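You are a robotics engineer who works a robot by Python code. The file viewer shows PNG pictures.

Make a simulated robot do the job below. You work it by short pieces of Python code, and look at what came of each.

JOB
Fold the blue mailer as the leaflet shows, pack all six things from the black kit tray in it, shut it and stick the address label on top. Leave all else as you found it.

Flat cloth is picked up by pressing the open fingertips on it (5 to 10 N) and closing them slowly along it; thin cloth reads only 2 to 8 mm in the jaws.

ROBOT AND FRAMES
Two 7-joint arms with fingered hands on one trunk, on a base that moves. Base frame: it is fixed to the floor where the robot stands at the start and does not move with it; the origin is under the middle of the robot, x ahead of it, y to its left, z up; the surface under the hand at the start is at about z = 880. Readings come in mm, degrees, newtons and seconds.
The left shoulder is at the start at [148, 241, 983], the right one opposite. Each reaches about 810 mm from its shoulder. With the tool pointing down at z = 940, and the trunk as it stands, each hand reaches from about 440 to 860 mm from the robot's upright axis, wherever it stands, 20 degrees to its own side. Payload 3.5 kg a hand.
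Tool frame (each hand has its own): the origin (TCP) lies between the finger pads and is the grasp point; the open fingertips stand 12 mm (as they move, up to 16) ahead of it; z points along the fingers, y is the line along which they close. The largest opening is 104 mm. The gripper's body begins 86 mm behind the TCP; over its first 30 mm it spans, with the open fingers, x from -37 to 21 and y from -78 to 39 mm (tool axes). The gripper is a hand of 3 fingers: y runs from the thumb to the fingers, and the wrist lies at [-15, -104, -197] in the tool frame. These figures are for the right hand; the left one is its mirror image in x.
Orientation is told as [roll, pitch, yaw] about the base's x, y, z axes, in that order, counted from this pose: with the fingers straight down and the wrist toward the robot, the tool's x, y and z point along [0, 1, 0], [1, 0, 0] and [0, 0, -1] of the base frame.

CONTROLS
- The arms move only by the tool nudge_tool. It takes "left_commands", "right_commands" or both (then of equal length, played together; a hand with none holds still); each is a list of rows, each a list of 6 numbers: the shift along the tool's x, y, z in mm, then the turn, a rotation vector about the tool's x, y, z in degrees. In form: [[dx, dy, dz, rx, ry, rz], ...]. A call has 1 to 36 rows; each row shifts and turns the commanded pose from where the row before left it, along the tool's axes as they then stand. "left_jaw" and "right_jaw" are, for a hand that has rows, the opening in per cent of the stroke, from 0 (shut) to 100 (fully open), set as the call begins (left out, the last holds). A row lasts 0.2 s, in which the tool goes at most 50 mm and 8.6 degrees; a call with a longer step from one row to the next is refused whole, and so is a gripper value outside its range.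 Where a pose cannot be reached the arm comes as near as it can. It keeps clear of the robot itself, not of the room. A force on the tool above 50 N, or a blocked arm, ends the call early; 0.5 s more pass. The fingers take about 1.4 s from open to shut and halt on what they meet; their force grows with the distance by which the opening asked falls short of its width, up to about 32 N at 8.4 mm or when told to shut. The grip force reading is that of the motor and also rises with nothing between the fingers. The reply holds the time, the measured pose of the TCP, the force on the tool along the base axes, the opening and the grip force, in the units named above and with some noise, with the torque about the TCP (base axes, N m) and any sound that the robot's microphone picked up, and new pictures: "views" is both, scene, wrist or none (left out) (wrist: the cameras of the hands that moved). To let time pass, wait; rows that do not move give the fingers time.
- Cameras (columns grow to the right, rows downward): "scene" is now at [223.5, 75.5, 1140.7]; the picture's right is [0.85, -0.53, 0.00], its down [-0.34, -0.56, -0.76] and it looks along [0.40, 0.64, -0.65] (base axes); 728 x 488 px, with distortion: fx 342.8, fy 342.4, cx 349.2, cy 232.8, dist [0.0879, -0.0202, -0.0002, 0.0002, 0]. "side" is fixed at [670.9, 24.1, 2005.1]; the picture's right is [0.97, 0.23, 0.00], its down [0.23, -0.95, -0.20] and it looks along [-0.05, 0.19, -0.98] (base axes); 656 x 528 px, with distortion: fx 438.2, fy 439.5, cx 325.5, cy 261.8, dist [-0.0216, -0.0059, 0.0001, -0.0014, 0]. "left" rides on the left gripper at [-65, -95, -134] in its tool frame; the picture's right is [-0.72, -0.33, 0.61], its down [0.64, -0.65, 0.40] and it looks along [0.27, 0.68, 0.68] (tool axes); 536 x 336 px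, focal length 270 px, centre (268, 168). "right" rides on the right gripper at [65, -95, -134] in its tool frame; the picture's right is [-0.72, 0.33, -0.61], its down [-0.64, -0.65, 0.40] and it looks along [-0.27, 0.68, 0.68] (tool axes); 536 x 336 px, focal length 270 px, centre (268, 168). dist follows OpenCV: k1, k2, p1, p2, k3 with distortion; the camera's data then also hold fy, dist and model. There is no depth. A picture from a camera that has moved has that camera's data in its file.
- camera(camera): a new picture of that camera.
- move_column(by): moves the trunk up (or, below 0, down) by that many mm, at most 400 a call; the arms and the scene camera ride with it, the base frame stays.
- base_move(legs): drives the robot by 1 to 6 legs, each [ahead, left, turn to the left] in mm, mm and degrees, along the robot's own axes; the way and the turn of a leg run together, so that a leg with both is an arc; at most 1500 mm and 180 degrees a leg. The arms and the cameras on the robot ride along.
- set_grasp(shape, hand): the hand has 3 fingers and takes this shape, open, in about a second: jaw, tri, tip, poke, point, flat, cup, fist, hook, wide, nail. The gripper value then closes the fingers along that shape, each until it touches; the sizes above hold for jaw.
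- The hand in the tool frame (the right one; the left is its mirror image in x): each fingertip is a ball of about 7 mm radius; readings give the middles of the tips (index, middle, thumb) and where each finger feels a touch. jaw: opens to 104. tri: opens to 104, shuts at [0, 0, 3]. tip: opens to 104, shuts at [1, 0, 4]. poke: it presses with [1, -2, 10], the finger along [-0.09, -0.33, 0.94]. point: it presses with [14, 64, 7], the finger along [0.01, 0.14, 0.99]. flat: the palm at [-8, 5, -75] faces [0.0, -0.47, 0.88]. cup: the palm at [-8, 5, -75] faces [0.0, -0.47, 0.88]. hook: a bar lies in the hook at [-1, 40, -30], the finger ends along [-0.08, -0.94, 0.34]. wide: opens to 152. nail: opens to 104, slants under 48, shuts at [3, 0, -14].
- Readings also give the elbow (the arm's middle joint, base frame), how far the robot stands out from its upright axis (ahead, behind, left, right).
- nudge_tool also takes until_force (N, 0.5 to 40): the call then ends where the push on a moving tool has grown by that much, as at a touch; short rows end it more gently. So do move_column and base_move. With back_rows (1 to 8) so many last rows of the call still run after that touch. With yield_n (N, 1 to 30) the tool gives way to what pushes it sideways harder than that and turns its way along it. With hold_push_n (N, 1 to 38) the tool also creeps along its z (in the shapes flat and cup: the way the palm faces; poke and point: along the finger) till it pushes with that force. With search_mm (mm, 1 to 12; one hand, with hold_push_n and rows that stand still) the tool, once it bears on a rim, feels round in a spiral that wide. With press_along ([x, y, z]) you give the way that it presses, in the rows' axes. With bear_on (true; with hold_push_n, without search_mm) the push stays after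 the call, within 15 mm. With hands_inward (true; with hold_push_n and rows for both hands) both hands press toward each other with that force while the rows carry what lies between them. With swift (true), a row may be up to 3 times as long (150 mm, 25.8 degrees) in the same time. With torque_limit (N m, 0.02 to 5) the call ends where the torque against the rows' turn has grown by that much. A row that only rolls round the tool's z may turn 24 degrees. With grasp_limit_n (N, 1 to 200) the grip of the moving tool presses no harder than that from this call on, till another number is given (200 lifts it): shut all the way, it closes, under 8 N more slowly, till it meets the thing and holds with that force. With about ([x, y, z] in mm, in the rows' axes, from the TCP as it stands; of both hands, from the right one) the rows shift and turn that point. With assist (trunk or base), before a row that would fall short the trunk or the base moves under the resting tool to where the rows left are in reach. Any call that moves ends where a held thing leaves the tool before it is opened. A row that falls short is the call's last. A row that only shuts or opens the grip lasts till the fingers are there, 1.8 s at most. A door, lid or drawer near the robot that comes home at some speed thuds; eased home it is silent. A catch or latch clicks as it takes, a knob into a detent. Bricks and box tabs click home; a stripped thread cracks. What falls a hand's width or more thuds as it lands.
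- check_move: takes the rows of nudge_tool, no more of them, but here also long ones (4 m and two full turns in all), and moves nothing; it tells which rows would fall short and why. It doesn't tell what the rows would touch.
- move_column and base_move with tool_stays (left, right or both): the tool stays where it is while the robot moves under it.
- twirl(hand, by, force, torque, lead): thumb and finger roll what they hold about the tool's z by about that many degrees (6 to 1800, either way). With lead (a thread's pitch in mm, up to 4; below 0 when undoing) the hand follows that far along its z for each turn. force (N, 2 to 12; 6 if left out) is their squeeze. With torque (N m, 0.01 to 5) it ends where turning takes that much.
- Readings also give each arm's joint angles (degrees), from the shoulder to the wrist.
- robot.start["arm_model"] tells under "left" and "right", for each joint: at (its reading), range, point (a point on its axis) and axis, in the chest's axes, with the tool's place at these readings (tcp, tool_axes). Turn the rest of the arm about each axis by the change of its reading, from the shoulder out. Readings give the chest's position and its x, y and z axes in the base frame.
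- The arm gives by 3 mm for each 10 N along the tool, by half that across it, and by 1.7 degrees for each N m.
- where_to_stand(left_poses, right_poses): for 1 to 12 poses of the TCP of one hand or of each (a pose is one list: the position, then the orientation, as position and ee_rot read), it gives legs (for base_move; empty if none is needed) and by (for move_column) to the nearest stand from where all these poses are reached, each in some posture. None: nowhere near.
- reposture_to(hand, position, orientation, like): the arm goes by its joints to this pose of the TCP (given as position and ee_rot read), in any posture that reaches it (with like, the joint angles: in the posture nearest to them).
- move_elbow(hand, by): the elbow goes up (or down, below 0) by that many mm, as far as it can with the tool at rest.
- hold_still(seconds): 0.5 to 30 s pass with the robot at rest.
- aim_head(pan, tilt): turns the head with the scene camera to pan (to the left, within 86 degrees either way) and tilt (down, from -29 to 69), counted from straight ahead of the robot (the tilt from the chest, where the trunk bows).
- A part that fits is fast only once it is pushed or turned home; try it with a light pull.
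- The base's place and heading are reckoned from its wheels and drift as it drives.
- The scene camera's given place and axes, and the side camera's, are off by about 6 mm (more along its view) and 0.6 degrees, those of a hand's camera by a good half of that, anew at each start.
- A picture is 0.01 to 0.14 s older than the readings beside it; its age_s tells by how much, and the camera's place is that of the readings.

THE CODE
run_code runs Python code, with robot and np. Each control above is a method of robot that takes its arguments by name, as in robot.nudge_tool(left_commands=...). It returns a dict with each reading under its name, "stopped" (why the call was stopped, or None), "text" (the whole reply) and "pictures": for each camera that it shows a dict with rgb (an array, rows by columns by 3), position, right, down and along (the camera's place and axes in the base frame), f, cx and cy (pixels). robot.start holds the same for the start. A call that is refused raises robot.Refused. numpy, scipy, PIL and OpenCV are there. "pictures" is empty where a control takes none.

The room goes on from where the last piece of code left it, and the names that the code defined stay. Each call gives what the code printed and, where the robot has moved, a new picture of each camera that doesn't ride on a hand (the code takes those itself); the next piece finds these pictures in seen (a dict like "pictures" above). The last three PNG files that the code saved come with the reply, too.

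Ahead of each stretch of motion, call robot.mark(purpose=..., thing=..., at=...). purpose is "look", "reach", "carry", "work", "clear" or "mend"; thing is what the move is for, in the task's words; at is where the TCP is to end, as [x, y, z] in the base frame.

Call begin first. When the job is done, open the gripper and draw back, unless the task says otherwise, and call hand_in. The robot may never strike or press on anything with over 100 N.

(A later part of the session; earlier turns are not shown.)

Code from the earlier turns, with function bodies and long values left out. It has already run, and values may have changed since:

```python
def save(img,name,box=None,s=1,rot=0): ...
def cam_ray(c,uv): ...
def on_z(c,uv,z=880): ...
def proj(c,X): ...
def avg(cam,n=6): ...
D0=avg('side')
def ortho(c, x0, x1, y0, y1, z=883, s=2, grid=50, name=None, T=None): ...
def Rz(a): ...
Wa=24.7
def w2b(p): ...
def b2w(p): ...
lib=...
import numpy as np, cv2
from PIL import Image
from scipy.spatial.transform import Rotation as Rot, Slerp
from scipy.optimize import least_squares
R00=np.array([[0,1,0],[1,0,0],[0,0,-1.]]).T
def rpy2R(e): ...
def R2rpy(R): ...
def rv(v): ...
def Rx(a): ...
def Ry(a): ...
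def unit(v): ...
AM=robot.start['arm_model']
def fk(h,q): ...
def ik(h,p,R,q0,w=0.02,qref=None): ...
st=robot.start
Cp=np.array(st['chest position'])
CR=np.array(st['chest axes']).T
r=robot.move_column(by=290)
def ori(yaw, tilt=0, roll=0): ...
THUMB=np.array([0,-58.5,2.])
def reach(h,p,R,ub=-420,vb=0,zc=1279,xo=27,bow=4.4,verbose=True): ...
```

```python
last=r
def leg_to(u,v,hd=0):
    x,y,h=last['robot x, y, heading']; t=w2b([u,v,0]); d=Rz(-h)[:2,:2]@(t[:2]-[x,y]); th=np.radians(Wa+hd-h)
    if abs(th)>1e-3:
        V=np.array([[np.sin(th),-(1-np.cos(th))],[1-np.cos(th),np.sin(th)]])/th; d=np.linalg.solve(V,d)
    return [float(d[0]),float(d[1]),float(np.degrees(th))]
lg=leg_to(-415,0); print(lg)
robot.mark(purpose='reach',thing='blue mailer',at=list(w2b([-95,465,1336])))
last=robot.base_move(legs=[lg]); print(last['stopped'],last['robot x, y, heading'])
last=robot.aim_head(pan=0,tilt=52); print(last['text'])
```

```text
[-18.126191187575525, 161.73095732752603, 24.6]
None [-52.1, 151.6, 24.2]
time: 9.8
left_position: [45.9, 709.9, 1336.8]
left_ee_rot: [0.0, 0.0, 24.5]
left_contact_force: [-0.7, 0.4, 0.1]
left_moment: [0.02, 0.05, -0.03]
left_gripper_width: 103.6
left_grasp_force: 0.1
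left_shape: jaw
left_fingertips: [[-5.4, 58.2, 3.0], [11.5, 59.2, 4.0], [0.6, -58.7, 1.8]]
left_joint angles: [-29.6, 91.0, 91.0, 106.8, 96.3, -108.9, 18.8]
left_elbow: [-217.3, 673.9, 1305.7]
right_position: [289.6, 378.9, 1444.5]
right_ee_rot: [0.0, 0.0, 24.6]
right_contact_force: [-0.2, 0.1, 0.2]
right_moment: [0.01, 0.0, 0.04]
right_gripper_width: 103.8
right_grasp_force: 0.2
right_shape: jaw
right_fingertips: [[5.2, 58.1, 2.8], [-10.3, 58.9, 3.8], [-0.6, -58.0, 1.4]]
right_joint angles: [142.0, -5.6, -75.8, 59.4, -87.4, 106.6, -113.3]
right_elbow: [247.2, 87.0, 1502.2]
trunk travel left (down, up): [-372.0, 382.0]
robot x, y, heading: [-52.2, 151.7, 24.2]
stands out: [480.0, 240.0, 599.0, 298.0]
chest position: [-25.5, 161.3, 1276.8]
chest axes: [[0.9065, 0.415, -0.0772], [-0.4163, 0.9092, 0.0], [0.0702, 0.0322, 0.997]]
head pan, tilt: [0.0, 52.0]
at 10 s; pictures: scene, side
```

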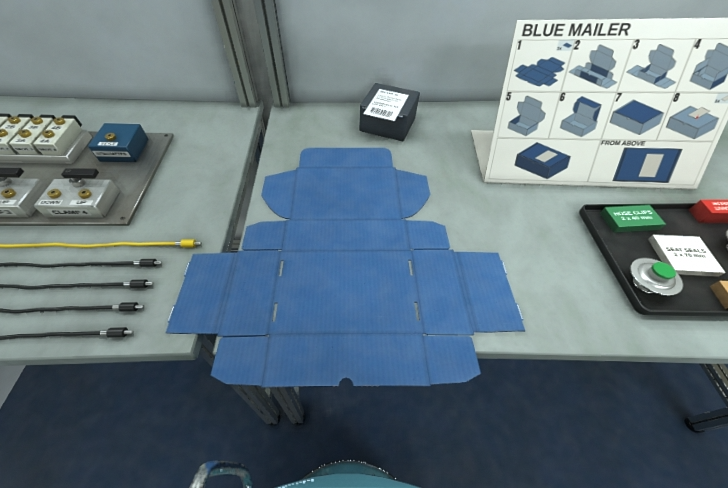

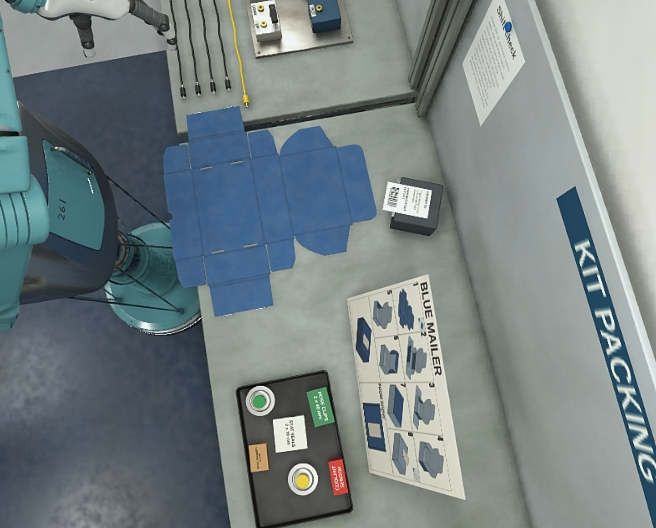

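```python
lib=r'''
ZT=880.; TH=3.
BOX=dict(u=0.,v=0.,yaw=0.,z=883.)
def hinge(p,a,deg):
    T=np.eye(4); R=rv(unit(a)*deg); T[:3,:3]=R; T[:3,3]=np.array(p)-R@np.array(p); return T
def panels(A={},B=None):
    B=B or BOX; g=lambda k:A.get(k,0.)
    T0=np.eye(4); T0[:3,:3]=Rz(B['yaw']); T0[:3,3]=[B['u'],B['v'],B['z']]
    o={}
    def add(n,T,poly): 
        q=np.array([[a,b,0,1] for a,b in poly],float); o[n]=(T,(q@T.T)[:,:3])
    add('bottom',T0,[(81,124.5),(81,-124.5),(-81,-124.5),(-81,124.5)])
    TF=T0@hinge([-81,0,0],[0,1,0],g('F')); add('F',TF,[(-81,122),(-81,-122),(-159.5,-122),(-159.5,122)])
    TB=T0@hinge([81,0,0],[0,-1,0],g('B')); add('B',TB,[(81,122),(81,-122),(159.5,-122),(159.5,122)])
    TL=TB@hinge([159.5,0,0],[0,-1,0],g('lid')); add('lid',TL,[(159.5,114),(159.5,-114),(318,-114),(318,114)])
    TT=TL@hinge([318,0,0],[0,-1,0],g('tuck')); add('tuck',TT,[(318,110),(318,-110),(375,-110),(386,-105),(390,-93),(390,93),(386,105),(375,110)])
    for s,n in ((1,'L'),(-1,'R')):
        ax=[s,0,0]
        add('eF'+n,TF@hinge([0,s*122,0],ax,g('eF'+n)),[(-84,s*122),(-84,s*199),(-141,s*199),(-153,s*177),(-157,s*122)])
        add('eB'+n,TB@hinge([0,s*122,0],ax,g('eB'+n)),[(84,s*122),(84,s*199),(141,s*199),(153,s*177),(157,s*122)])
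        add('d'+n,TL@hinge([0,s*113,0],ax,g('d'+n)),[(162,s*113),(168,s*131),(184,s*151),(205,s*168),(230,s*183),(287,s*183),(311,s*113)])
        TS=T0@hinge([0,s*124.5,0],ax,g('S'+n)); add('S'+n,TS,[(81,s*124.5),(81,s*203),(-81,s*203),(-81,s*124.5)])
        TP=TS@hinge([0,s*203,0],ax,g('P'+n)); add('P'+n,TP,[(78,s*203),(78,s*210),(-78,s*210),(-78,s*203)])
        TI=TP@hinge([0,s*210,0],ax,g('I'+n)); add('I'+n,TI,[(78,s*210),(75,s*286),(-75,s*286),(-78,s*210)])
        for k in (1,-1): add('slot%s%d'%(n,k),T0,[(k*27,s*117),(k*60,s*117),(k*60,s*121),(k*27,s*121)])
    return o
def projw(c,X):
    X=w2b(np.array(X,float).reshape(-1,3))
    if 'fix' in c: X=c['fix'](X)
    return proj(c,X)
def view(c,name,A=None,box=None,s=2,pts=None,B=None,only=None):
    im=c['rgb']; x0,y0=0,0
    if box: x0,y0,x1,y1=box; im=im[y0:y1,x0:x1]
    im=cv2.resize(im,None,fx=s,fy=s,interpolation=cv2.INTER_CUBIC); ov=im.copy()
    f=lambda X:((projw(c,X)-[x0,y0]+.5)*s-.5)
    if A is not None:
        for n,(T,q) in panels(A,B).items():
            if only and n not in only: continue
            qq=np.concatenate([np.linspace(q[i],q[(i+1)%len(q)],5) for i in range(len(q))])
            if ((w2b(qq)-c['position'])@c['along']).min()<20: continue
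            cv2.polylines(ov,[np.round(np.clip(f(qq),-5000,5000)*8).astype(np.int32)],True,(255,255,0),1,cv2.LINE_AA,3)
    if pts is not None:
        for p in f(pts): cv2.circle(ov,tuple(np.round(p).astype(int)),3,(255,0,0),-1)
    im=cv2.addWeighted(im,.35,ov,.65,0)
    if name: Image.fromarray(im).save(name)
    return im
def cam(n): return robot.camera(camera=n)['pictures'][n]
def meas(h,r=None):
    r=r or last
    return b2w(r[h+'_position']), Rz(-Wa)@rpy2R(r[h+'_ee_rot'])
def tips(h,r=None):
    r=r or last; p,R=meas(h,r); return p+np.array(r[h+'_fingertips'])@R.T
def force(h,r=None): return np.array((r or last)[h+'_contact_force'])@Rz(Wa)
cmd={}
def sync(*hs):
    for h in hs or ('left','right'): cmd[h]=meas(h)
def show(r=None):
    r=r or last
    print('t',r['time'],'stopped:',r['stopped'])
    for h in ('left','right'):
        p,R=meas(h,r); print(' ',h[0],np.round(p,1),'rpy',np.round(R2rpy(R),1),'F',np.round(force(h,r),1),'w',r[h+'_gripper_width'],'g',r[h+'_grasp_force'],'q',np.round(r[h+'_joint angles']).astype(int).tolist(),'tips',np.round(tips(h,r)).astype(int).tolist())
    skip=('time','left_position','right_position','left_ee_rot','right_ee_rot','left_contact','right_contact','left_moment','right_moment','left_gripper_w','right_gripper_w','left_grasp_f','right_grasp_f','left_shape','right_shape','left_fingertips','right_fingertips','left_joint','right_joint','left_elbow','right_elbow','trunk tr','robot x','stands out','chest ','head pan')
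    for l in r['text'].split('\n'):
        if l.strip() and not l.startswith(skip): print('  >',l)
def torows(start,poses):
    p,R=start; rows=[]
    for p2,R2 in poses:
        rows.append([float(x) for x in np.r_[R.T@(np.array(p2)-p),np.degrees(Rot.from_matrix(R.T@R2).as_rotvec())]]); p,R=np.array(p2,float),R2
    return rows
def path(start,wps,step=35,rstep=7,n=None,blend=0,ease=True):
    # waypoints -> evenly timed poses; corners rounded by blend (mm)
    W=[start]+list(wps); P_=[];Q_=[]
    for (a,Ra),(b,Rb) in zip(W[:-1],W[1:]):
        a=np.array(a,float); b=np.array(b,float); d=Rot.from_matrix(Ra.T@Rb).as_rotvec()
        L=max(np.linalg.norm(b-a)/step,np.degrees(np.linalg.norm(d))/rstep); m=max(1,int(round(L*20)))
        for t in np.arange(m)/m: P_.append(a+(b-a)*t); Q_.append(Ra@Rot.from_rotvec(d*t).as_matrix())
    P_.append(np.array(W[-1][0],float)); Q_.append(W[-1][1]); P_=np.array(P_); M=len(P_)-1
    if blend:
        k=int(blend/step*20); P2=P_.copy()
        for i in range(M+1):
            j=min(k,i,M-i); P2[i]=P_[i-j:i+j+1].mean(0)
        P_=P2
    if n is None: n=max(1,int(np.ceil(M/20*(1.15 if ease and M>60 else 1))))
    t=np.arange(1,n+1)/n
    if ease and n>3:
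        w=np.ones(n); w[0]=w[-1]=.55; t=np.cumsum(w)/w.sum()
    out=[]
    for x in t*M:
        i=min(int(x),M-1); f=x-i
        out.append((P_[i]*(1-f)+P_[i+1]*f,Q_[i]@Rot.from_rotvec(Rot.from_matrix(Q_[i].T@Q_[i+1]).as_rotvec()*f).as_matrix()))
    return out
def plan(left=None,right=None,**k):
    G={h:w for h,w in (('left',left),('right',right)) if w is not None}
    n=k.pop('n',None) or max(len(path(cmd[h],w,**k)) for h,w in G.items())
    return {h:path(cmd[h],w,n=n,**k) for h,w in G.items()}
def check(PL):
    st=dict(cmd); n=len(next(iter(PL.values()))); stride=int(np.ceil(n/36))
    kw={h+'_commands':torows(st[h],(ps[::-1][::stride])[::-1]) for h,ps in PL.items()}
    t=robot.check_move(**kw)['text']; t='\n'.join(l for l in t.split('\n') if 'fingertips at the last' not in l); print('check(%d rows):'%n,t); return 'every row is in reach' in t and 'short' not in t
def run(PL,lj=None,rj=None,quiet=False,**kw):
    global last
    n=len(next(iter(PL.values())))
    for i in range(0,n,36):
        a={}
        for h,ps in PL.items(): a[h+'_commands']=torows(cmd[h],ps[i:i+36])
        if lj is not None: a['left_jaw']=lj
        if rj is not None: a['right_jaw']=rj
        last=robot.nudge_tool(**a,**kw)
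        for h,ps in PL.items():
            tgt=ps[i:i+36][-1]
            if last['stopped'] or 'hold_push_n' in kw or 'yield_n' in kw or np.linalg.norm(meas(h)[0]-tgt[0])>8: cmd[h]=meas(h)
            else: cmd[h]=(np.array(tgt[0],float),tgt[1])
        if last['stopped']: break
    if not quiet: show()
    return last
def mark(purpose,thing,p): robot.mark(purpose=purpose,thing=thing,at=[float(x) for x in w2b(p)])
def repost(h,p,R,like):
    global last
    last=robot.reposture_to(hand=h,position=[float(x) for x in w2b(p)],orientation=[float(x) for x in R2rpy(Rz(Wa)@R)],like=like); sync(h); show()
'''
open('lib1.py','w').write(lib); exec(lib)
sync()
S2=avg('scene',4); D1=avg('side',4)
view(S2,'a.png',{},(150,130,550,400),3)
ortho(S2,-200,420,-320,320,name='o1.png',s=1.6,T=w2b)
print(S2['position'],b2w(S2['position']))
```

```text
[  62.2  203.2 1421.3] [-292.23213512   -4.05699466 1421.3       ]
at 10 s; pictures: a.png, o1.png
```

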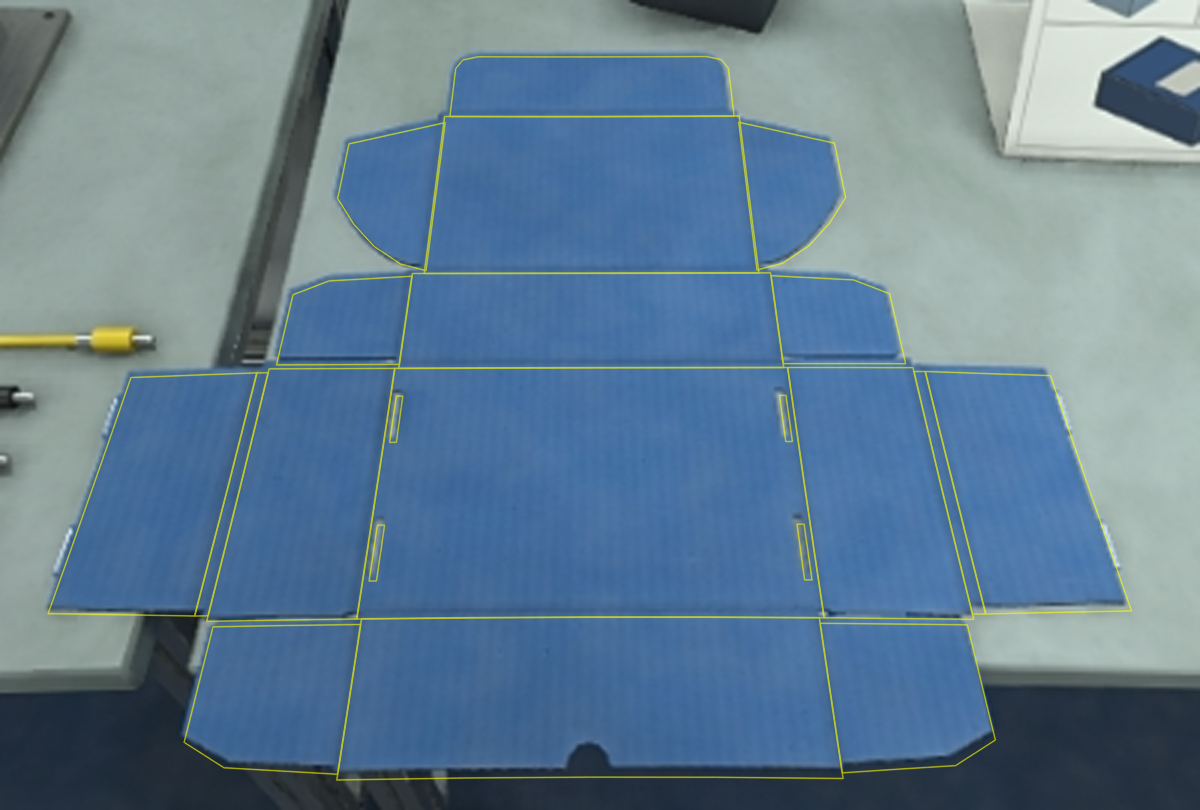

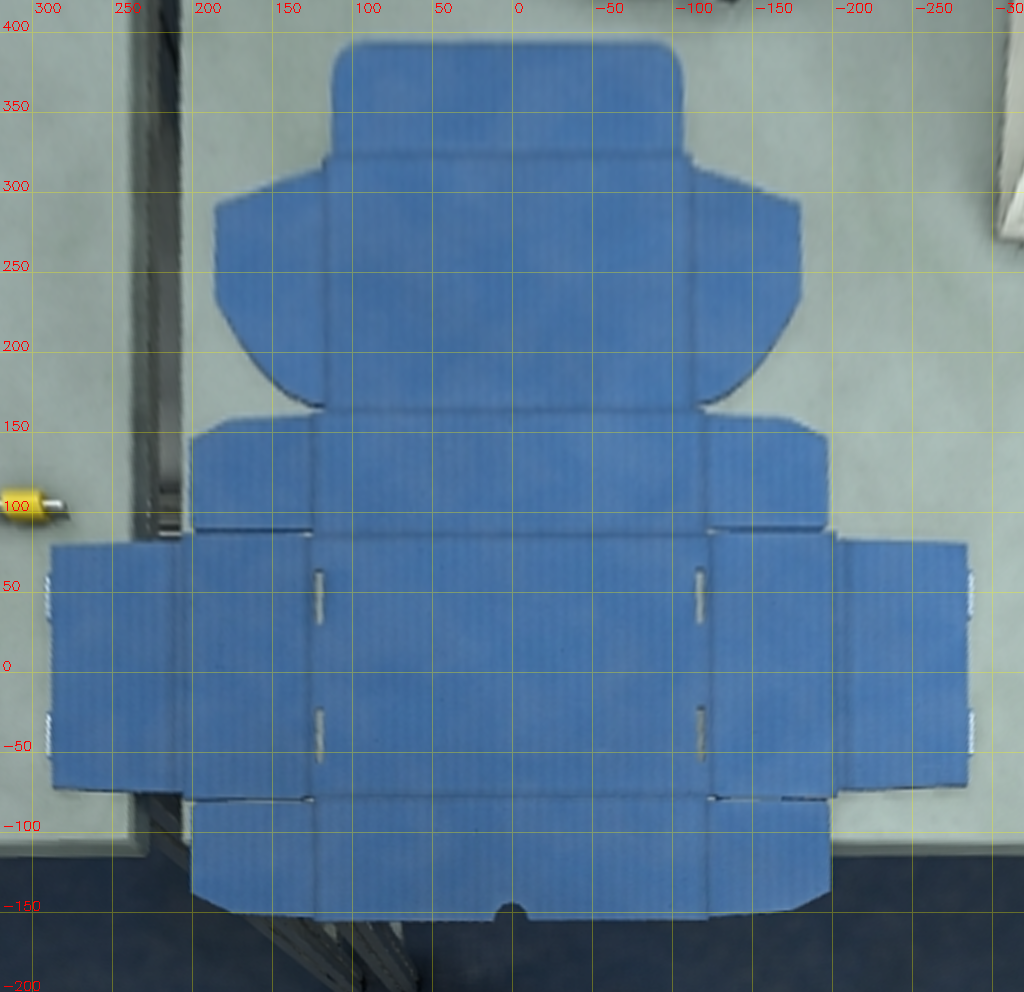

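```python
def like_for(h,p,R,q0,w=0.02):
    C=b2w(last['chest position']); CRw=Rz(-Wa)@np.array(last['chest axes']).T
    q,e=ik(h,CRw.T@(np.array(p)-C),CRw.T@R,q0,w); return [float(x) for x in q],e,CRw@fk(h,q)[2][3]+C
pL=np.array([8,68,965.]); RL=ori(-90,0)
qL,e,el=like_for('left',pL,RL,[38,24,-45,94,66,-75,-47]); print(np.round(qL),e,el)
RR=ori(35,50); pR=np.array([-190,-75,975.])
qR,e,el=like_for('right',pR,RR,[-25,15,-10,120,70,-30,-80]); print(np.round(qR),e,el)
for yaw,tilt,tip in [(35,55,(-150,-60,866)),(35,45,(-90,-60,945)),(35,35,(-45,-60,930)),(20,50,(-150,-60,866)),(45,50,(-150,-60,866))]:
    R=ori(yaw,tilt); p=np.array(tip)-R@[0,-30,3]; q,e,el=like_for('right',p,R,qR); print(np.round(q),round(e,1),np.round(el))
```

```text
[ 44.  26. -42. 101.  72. -84. -40.] 0.001961394361549948 [-173.89715652  350.77121149 1074.59832424]
[ -58.   -1.   -8.  139.   98.  -32. -110.] 0.023644478496734015 [-624.23019278 -237.96806236 1110.86430138]
[ -41.   -9.   -4.  114.  109.  -41. -125.] 0.0 [-561. -195. 1046.]
[-33. -21.  -4. 134.  55. -49. -75.] 0.0 [-516. -136. 1034.]
[-19. -21.  -5. 129.  33. -55. -56.] 0.0 [-454. -136. 1006.]
[ -48.  -21.   -6.  117.  110.  -32. -136.] 0.0 [-574. -135. 1081.]
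[ -36.    2.   -8.  118.   98.  -37. -107.] 0.0 [-544. -254. 1027.]
at 10 s; pictures: none, as the robot has not moved
```

```python
mark('reach','blue mailer',pL)
repost('left',pL,RL,qL)
RR=ori(45,45); pR=np.array([-170,-95,965.])
qR,e,el=like_for('right',pR,RR,[-25,15,-20,120,80,-35,-85],0.1); print(np.round(qR),e,el)
mark('reach','front wall of the mailer',pR)
repost('right',pR,RR,qR)
```

```text
t 13.9 stopped: None
  l [  7.2  69.8 965. ] rpy [  0.    0.  -90.1] F [ 0.  -0.4  0.9] w 103.6 g 0.1 q [44, 26, -42, 101, 72, -84, -39] tips [[2, 12, 962], [19, 11, 961], [8, 128, 963]]
  r [ -12.3   60.6 1444.6] rpy [ 0.   0.  -0.1] F [ 0.1 -0.5  0.5] w 103.8 g 0.1 q [142, -6, -76, 59, -87, 107, -113] tips [[46, 66, 1442], [47, 50, 1441], [-70, 60, 1443]]
[-47.  17.  -5. 140.  84. -29. -81.] 0.10820891829086322 [-576.95185213 -330.68711964 1070.76909846]
t 20.0 stopped: None
  l [  7.2  69.7 964.5] rpy [  0.    0.  -90.1] F [ 1.5 -0.7  0.2] w 103.6 g 0.1 q [44, 26, -42, 101, 72, -84, -39] tips [[2, 11, 962], [19, 10, 960], [8, 128, 963]]
  r [-170.9  -93.7  965. ] rpy [ -0.2 -44.9  45.1] F [ 0.2 -0.6 -0.5] w 103.6 g 0.1 q [-46, 19, -6, 140, 86, -27, -81] tips [[-144, -59, 1004], [-132, -70, 1004], [-199, -122, 923]]
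at 20 s; pictures: scene, side
```

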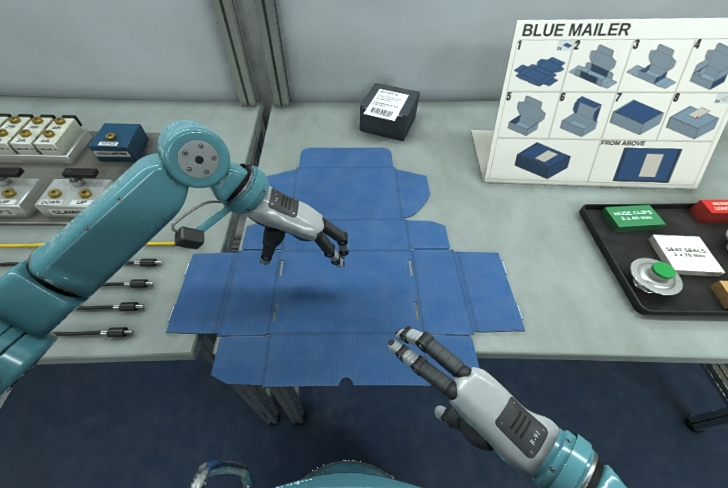

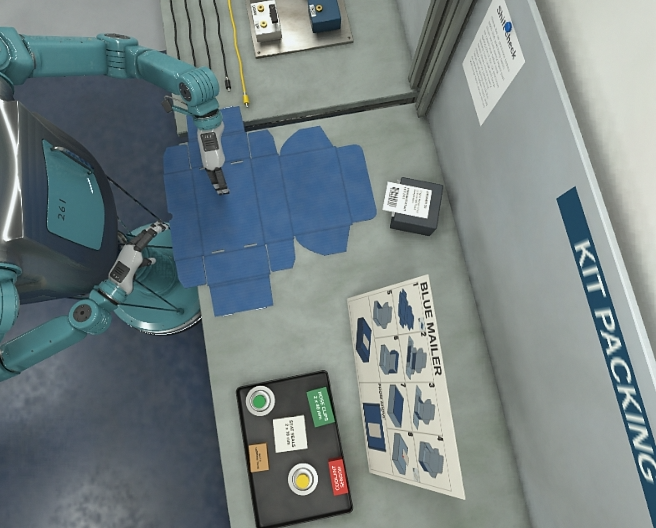

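```python
Lc=avg('left',3); Rc=avg('right',3); Sc=avg('scene',3)
T6=np.r_[tips('left'),tips('right')]
view(Lc,'a.png',{},None,2,T6); view(Rc,'b.png',{},None,2,T6); view(Sc,'c.png',None,(200,150,600,488),3,T6)
```

```text
at 20 s; pictures: a.png, b.png, c.png
```

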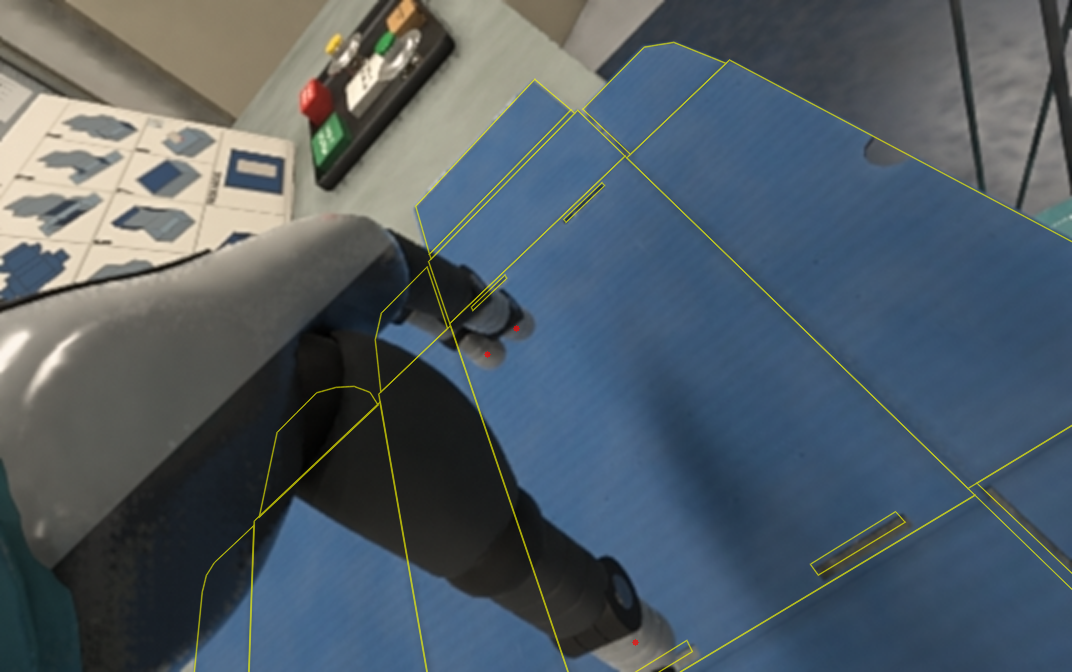

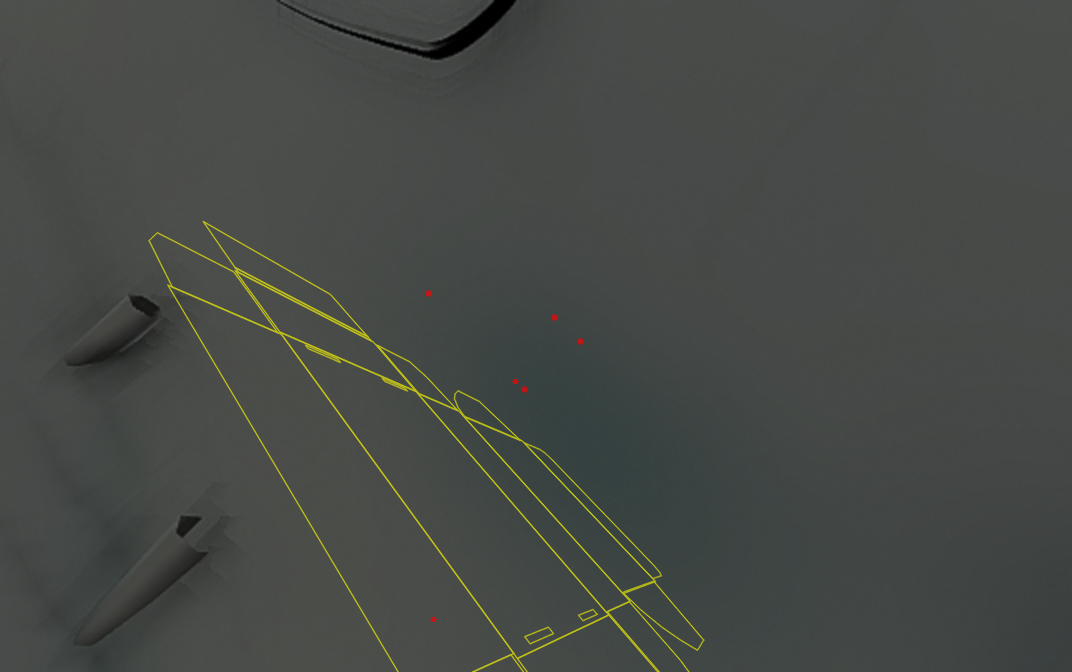

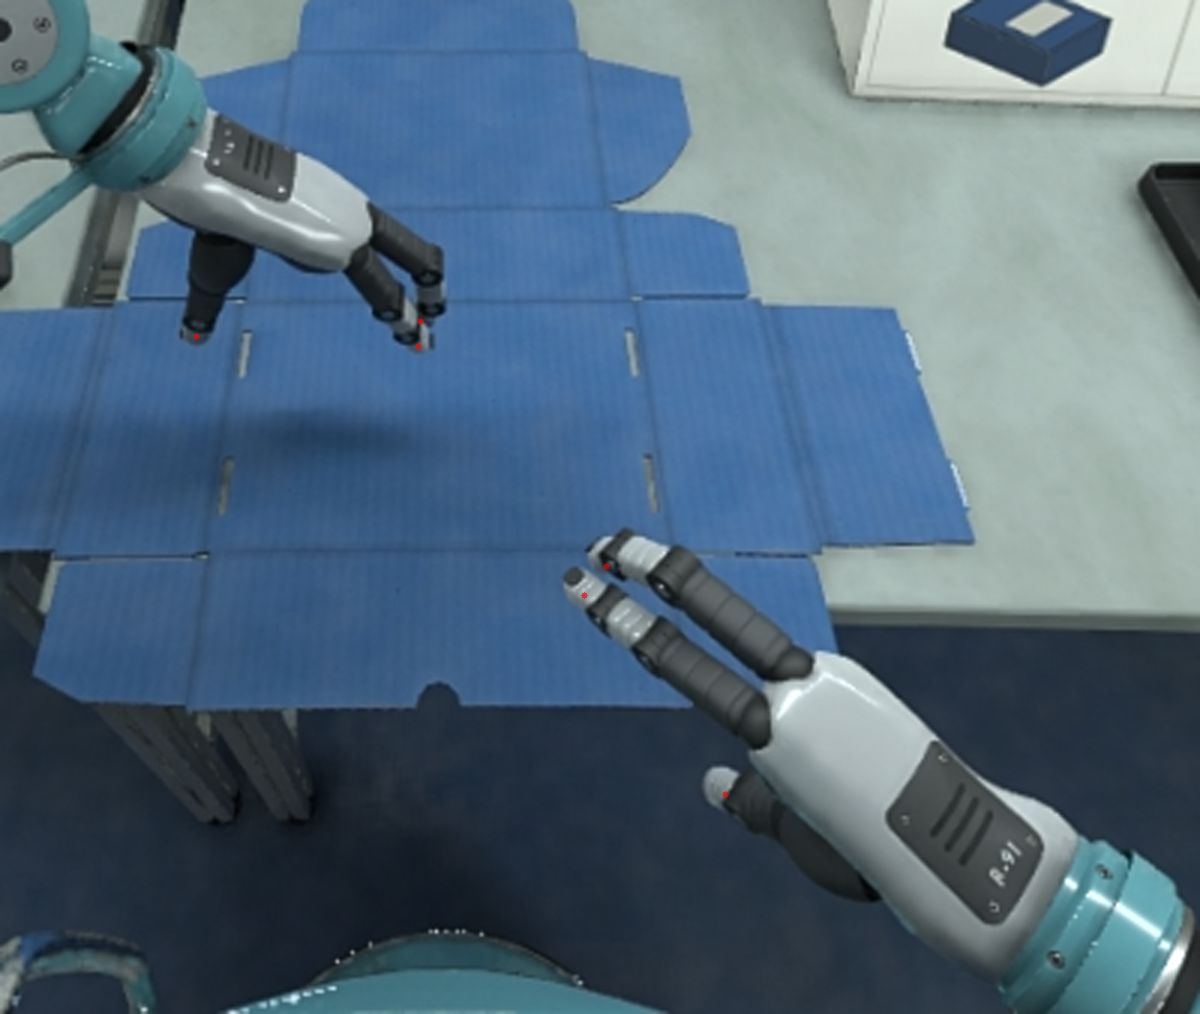

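```python
D=cam('side'); Rc=cam('right'); print(b2w(Rc['position']),Rc['rgb'].mean(),force('right'))
view(D,'a.png',None,(0,80,260,400),3.5,np.r_[T6,[b2w(Rc['position'])],[b2w(Lc['position'])]])
save(Rc['rgb'],'b.png')
```

```text
[-331.07055033 -164.83783153  992.5       ] 76.2059253583274 [ 0.15446973 -0.62140092 -0.5       ]
at 20 s; pictures: a.png, b.png
```

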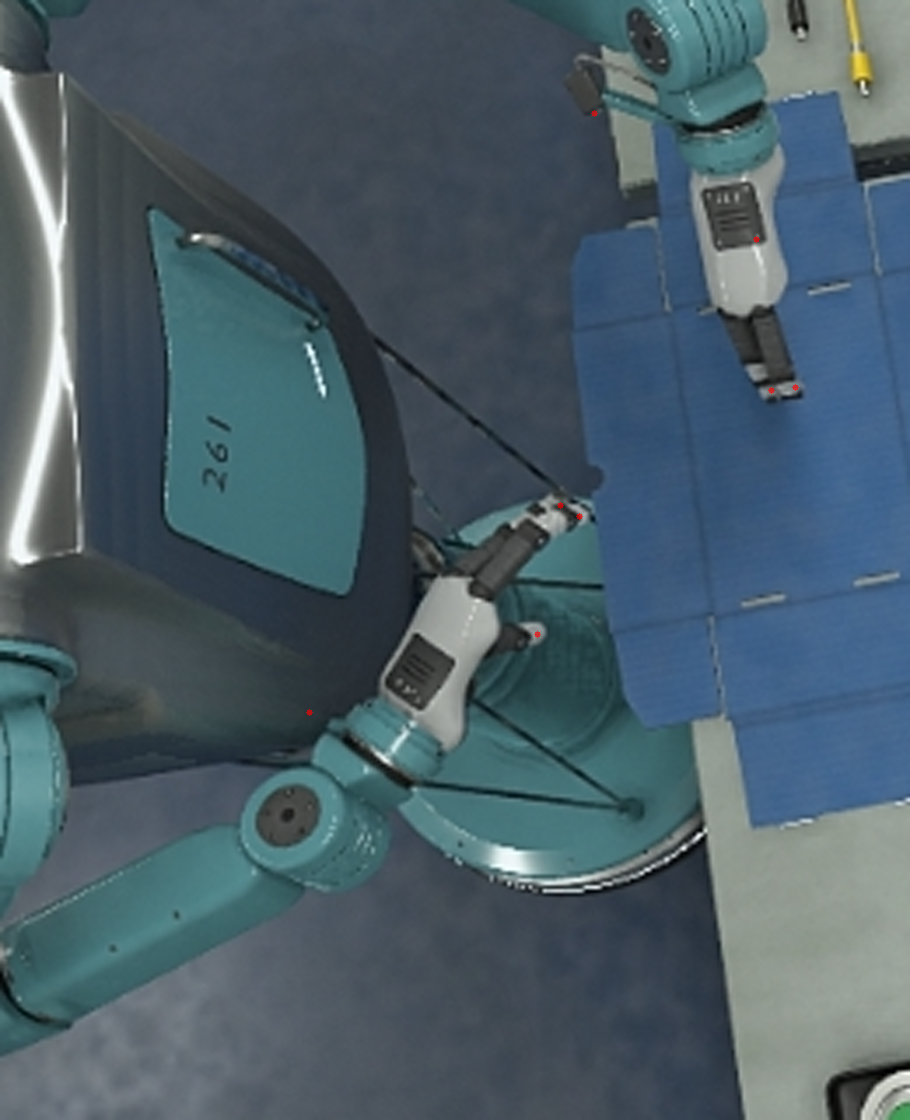

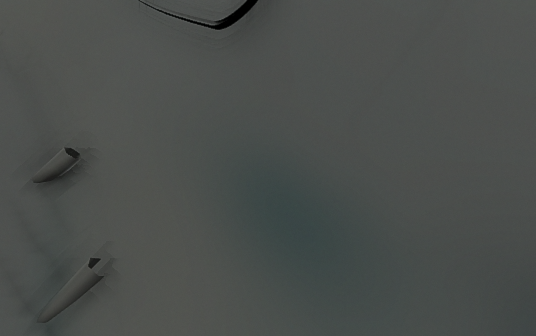

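```python
mark('mend','front wall of the mailer',meas('right')[0])
last=robot.base_move(legs=[[-85,0,0]],tool_stays='both'); show(); sync()
print(b2w(list(last['robot x, y, heading'][:2])+[0]),last['chest position'])
Lc=avg('left',2); Rc=avg('right',2)
T6=np.r_[tips('left'),tips('right')]
view(Lc,'a.png',{},None,1.5,T6); view(Rc,'b.png',{},None,2,T6)
```

```text
t 22.4 stopped: None
  l [ 10.1  68.  964.5] rpy [ -0.1   0.  -90.1] F [0.2 0.1 0.3] w 103.6 g 0.1 q [55, 18, -43, 75, 74, -84, -53] tips [[5, 10, 962], [22, 9, 960], [11, 127, 963]]
  r [-168.3  -94.5  965. ] rpy [ -0.2 -44.9  45.2] F [ 1.1 -0.3  0.9] w 103.6 g 0.1 q [-27, 16, -6, 133, 71, -34, -60] tips [[-142, -60, 1004], [-130, -70, 1004], [-196, -123, 923]]
[-502.54053234   -1.1060531     0.        ] [-101.9, 128.1, 1277.8]
at 22 s; pictures: scene, side, a.png, b.png
```

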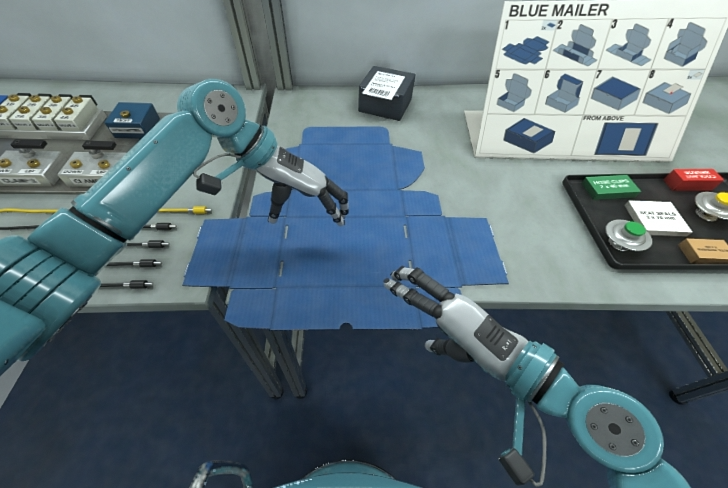

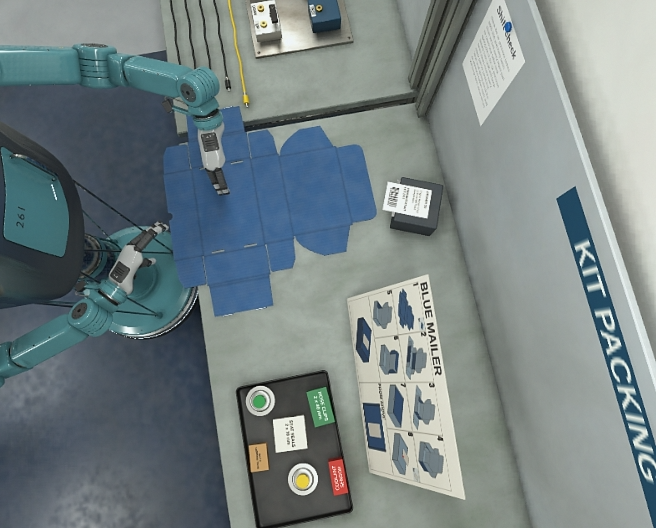

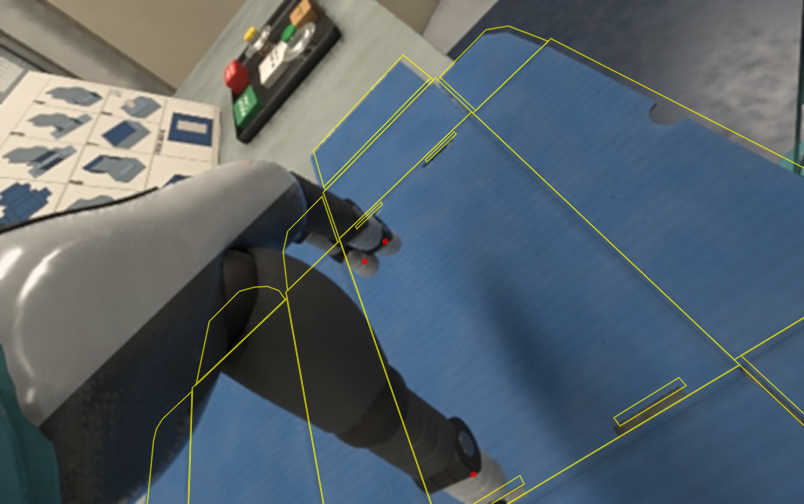

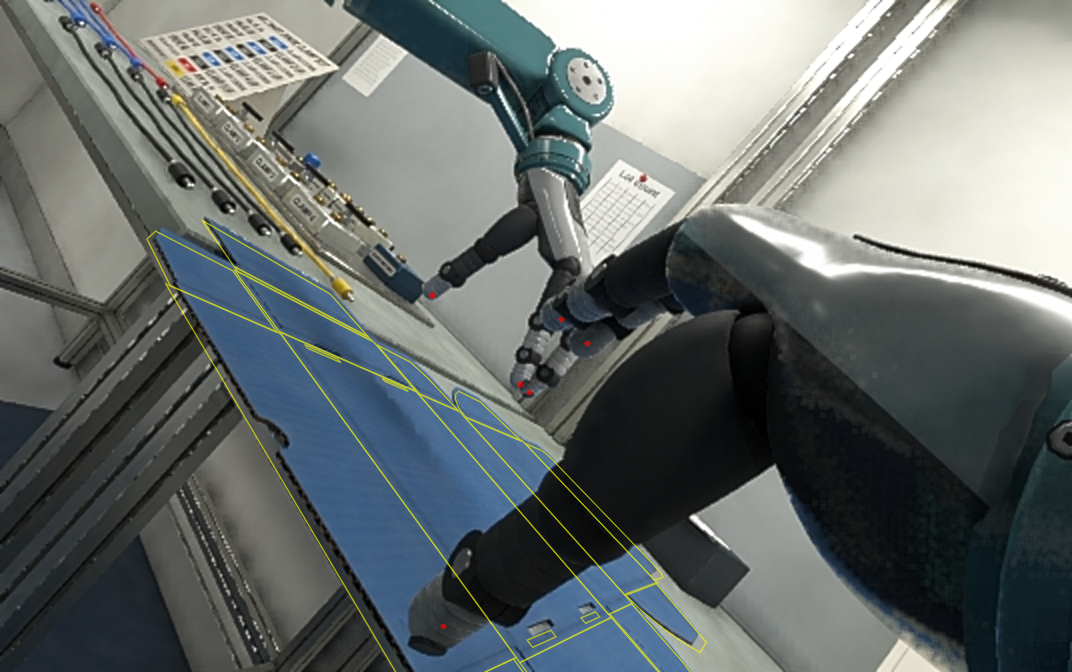

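```python
BOX.update(u=4.,v=0.)
TH45=np.array([0,-31,4.])
def at(tip,R,off): return (np.array(tip,float)-R@np.array(off,float),R)
RR=ori(40,50)
PL=plan(left=[((14,68,905),RL)],right=[at((-176,-82,885),RR,TH45)],step=25)
check(PL)
mark('reach','bottom panel of the mailer',(14,68,893))
run(PL,lj=62,rj=45)
print(last['left_fingertips'],last['right_fingertips'])
run(plan(left=[((14,68,885),RL)],n=8,ease=False),until_force=5)
print(last['left_fingertips'])
```

```text
check(3 rows): every row is in reach
t 23.4 stopped: None
  l [ 13.4  68.  906. ] rpy [ -0.1   0.  -90.1] F [-0.2 -0.7 -0.3] w 58.7 g 0.0 q [52, 16, -44, 67, 72, -78, -61] tips [[7, 32, 902], [25, 30, 902], [13, 101, 903]]
  r [-162.1  -72.6  909.7] rpy [ -0.4 -50.   40.2] F [0.7 0.4 0.8] w 53.7 g 6.6 q [-27, 12, -12, 118, 97, -24, -95] tips [[-147, -52, 933], [-136, -65, 932], [-177, -85, 882]]
  > left joints allow a turn about the tool's z of: [40.0, -160.0]
  > right joints allow a turn about the tool's z of: [30.0, -220.0]
[[-6.4, 36.1, 4.1], [11.3, 38.3, 3.6], [-0.6, -33.3, 2.9]] [[5.5, 33.5, 4.2], [-11.3, 32.7, 4.6], [0.3, -33.8, 3.4]]
t 25.5 stopped: stopped in row 7 (left hand): the force on the tool changed by as much as was asked; the commanded pose now lies on the row's line, as far along as the tool got
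  l [ 13.8  68.6 895.3] rpy [  0.   0. -90.] F [-0.2  1.   0.3] w 62.4 g 0.1 q [51, 15, -44, 65, 72, -77, -62] tips [[8, 29, 891], [25, 30, 892], [14, 109, 894]]
  r [-162.3  -72.6  910. ] rpy [ -0.2 -50.   40.1] F [0.5 0.2 0.7] w 47.3 g 0.0 q [-27, 12, -12, 118, 97, -24, -95] tips [[-149, -54, 930], [-138, -67, 931], [-176, -83, 884]]
  > left_touch: [-, [7.0, 38.9, 11.3], -]
  > left joints allow a turn about the tool's z of: [40.0, -150.0]
  > stopped in row 7 (left hand): the force on the tool changed by as much as was asked; the commanded pose now lies on the row's line, as far along as the tool got
[[-5.5, 40.0, 4.2], [11.3, 38.3, 3.6], [0.2, -40.4, 1.8]]
at 25 s; pictures: scene, side
```

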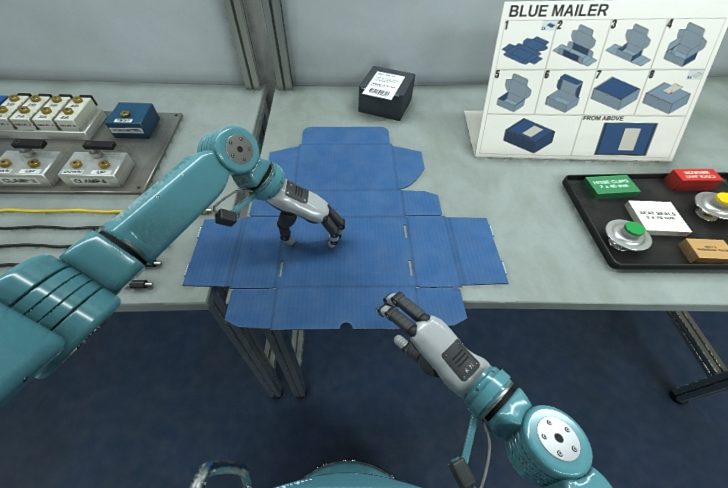

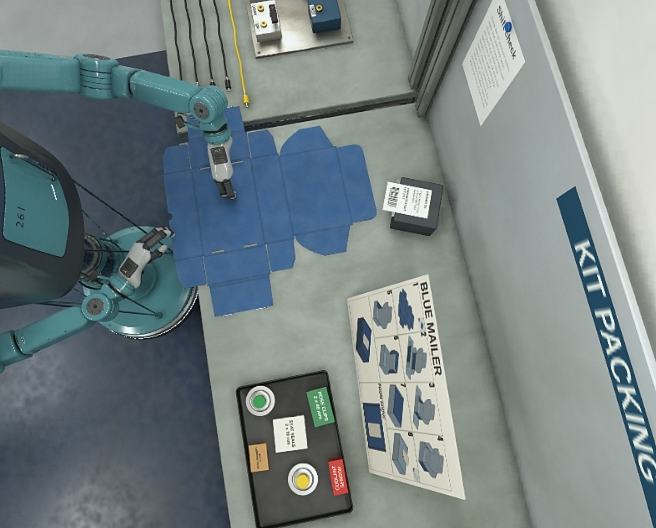

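```python
BOX.update(z=883.5)
def press(h,n,rows=4,**k):
    global last
    last=robot.nudge_tool(**{h+'_commands':[[0]*6]*rows},hold_push_n=n,bear_on=True,**k); cmd[h]=meas(h); show()
mark('work','bottom panel of the mailer',(14,68,892))
press('left',10)
TH45=np.array(last['right_fingertips'][2]); print(TH45)
def fw(th,r=66,v=-60,d=10):
    t=np.radians(th); return np.array([BOX['u']-81-r*np.cos(t)-d*np.sin(t),v,BOX['z']+r*np.sin(t)-d*np.cos(t)])
wp=[at((-166,-72,869),ori(40,50),TH45),at((-152,-62,868),ori(40,50),TH45)]
for th,tilt in [(8,50),(25,50),(45,47),(65,43),(85,38)]:
    wp.append(at(fw(th),ori(40,tilt),TH45))
PL=plan(right=wp,step=12,rstep=4); check(PL)
mark('work','front wall of the mailer',wp[-1][0])
run(PL)
last=robot.hold_still(seconds=0.6); show()
Rc=cam('right'); view(Rc,'b.png',{'F':85},None,2)
```

```text
t 26.8 stopped: None
  l [ 16.   68.7 894.3] rpy [  0.2  -0.5 -90. ] F [-0.8  1.3  9.1] w 62.5 g 0.0 q [51, 15, -44, 65, 72, -76, -63] tips [[10, 29, 891], [27, 30, 891], [16, 108, 891]]
  r [-163.5  -71.7  909.2] rpy [ -0.4 -50.   40.2] F [-0.2  0.7  0.5] w 47.3 g 0.1 q [-27, 12, -12, 118, 97, -24, -95] tips [[-150, -53, 929], [-140, -66, 930], [-177, -82, 884]]
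  > left_mean force: [-1.34, -0.14, 8.35]
  > left_still pressing with: 10
  > left_touch: [[-10.0, 41.8, 11.7], [8.4, 38.4, 13.1], [-3.6, -44.6, 11.0]]
  > right_mean force: [0.09, -0.11, 0.08]
  > left joints allow a turn about the tool's z of: [30.0, -150.0]
[  0.9 -30.9   3.1]
check(15 rows): every row is in reach
t 30.3 stopped: None
  l [ 16.2  68.2 895.4] rpy [  0.3  -0.2 -89.9] F [ 1.5 -1.5  7.4] w 65.6 g 0.1 q [51, 15, -44, 65, 72, -76, -62] tips [[10, 29, 892], [27, 27, 892], [18, 108, 892]]
  r [-74.8 -47.6 968.2] rpy [ -0.  -37.9  39.9] F [-2.5 -1.2 -2.1] w 45.4 g 0.1 q [-5, 6, -15, 124, 35, -45, -30] tips [[-58, -26, 983], [-48, -39, 984], [-91, -61, 947]]
  > left_still pressing with: 10
  > left_touch: [[-10.3, 41.8, 11.7], [6.6, 41.5, 11.9], [-3.0, -44.5, 11.9]]
  > right_touch: [-, -, [-2.9, -23.6, 4.7]]
  > right joints allow a turn about the tool's z of: [10.0, -300.0]
t 30.9 stopped: None
  l [ 16.   66.6 895.7] rpy [  0.4  -0.5 -89.9] F [ 2.7 -1.3  9.4] w 67.3 g 1.8 q [51, 15, -44, 65, 72, -76, -63] tips [[10, 27, 891], [27, 26, 893], [16, 107, 893]]
  r [-74.9 -47.3 968.2] rpy [ -0.1 -37.9  39.9] F [-2.3 -0.5 -3.6] w 45.7 g 0.0 q [-5, 6, -16, 124, 35, -44, -30] tips [[-58, -26, 983], [-48, -39, 984], [-92, -62, 948]]
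  > left_mean force: [2.07, 0.63, 8.01]
  > left_still pressing with: 10
  > left_touch: [[-9.7, 42.6, 11.9], [7.9, 40.3, 12.4], [-4.3, -46.8, 11.2]]
  > right_mean force: [-1.4, -2.23, -2.74]
  > right_touch: [-, -, [-2.7, -25.1, 4.1]]
at 31 s; pictures: scene, side, b.png
```

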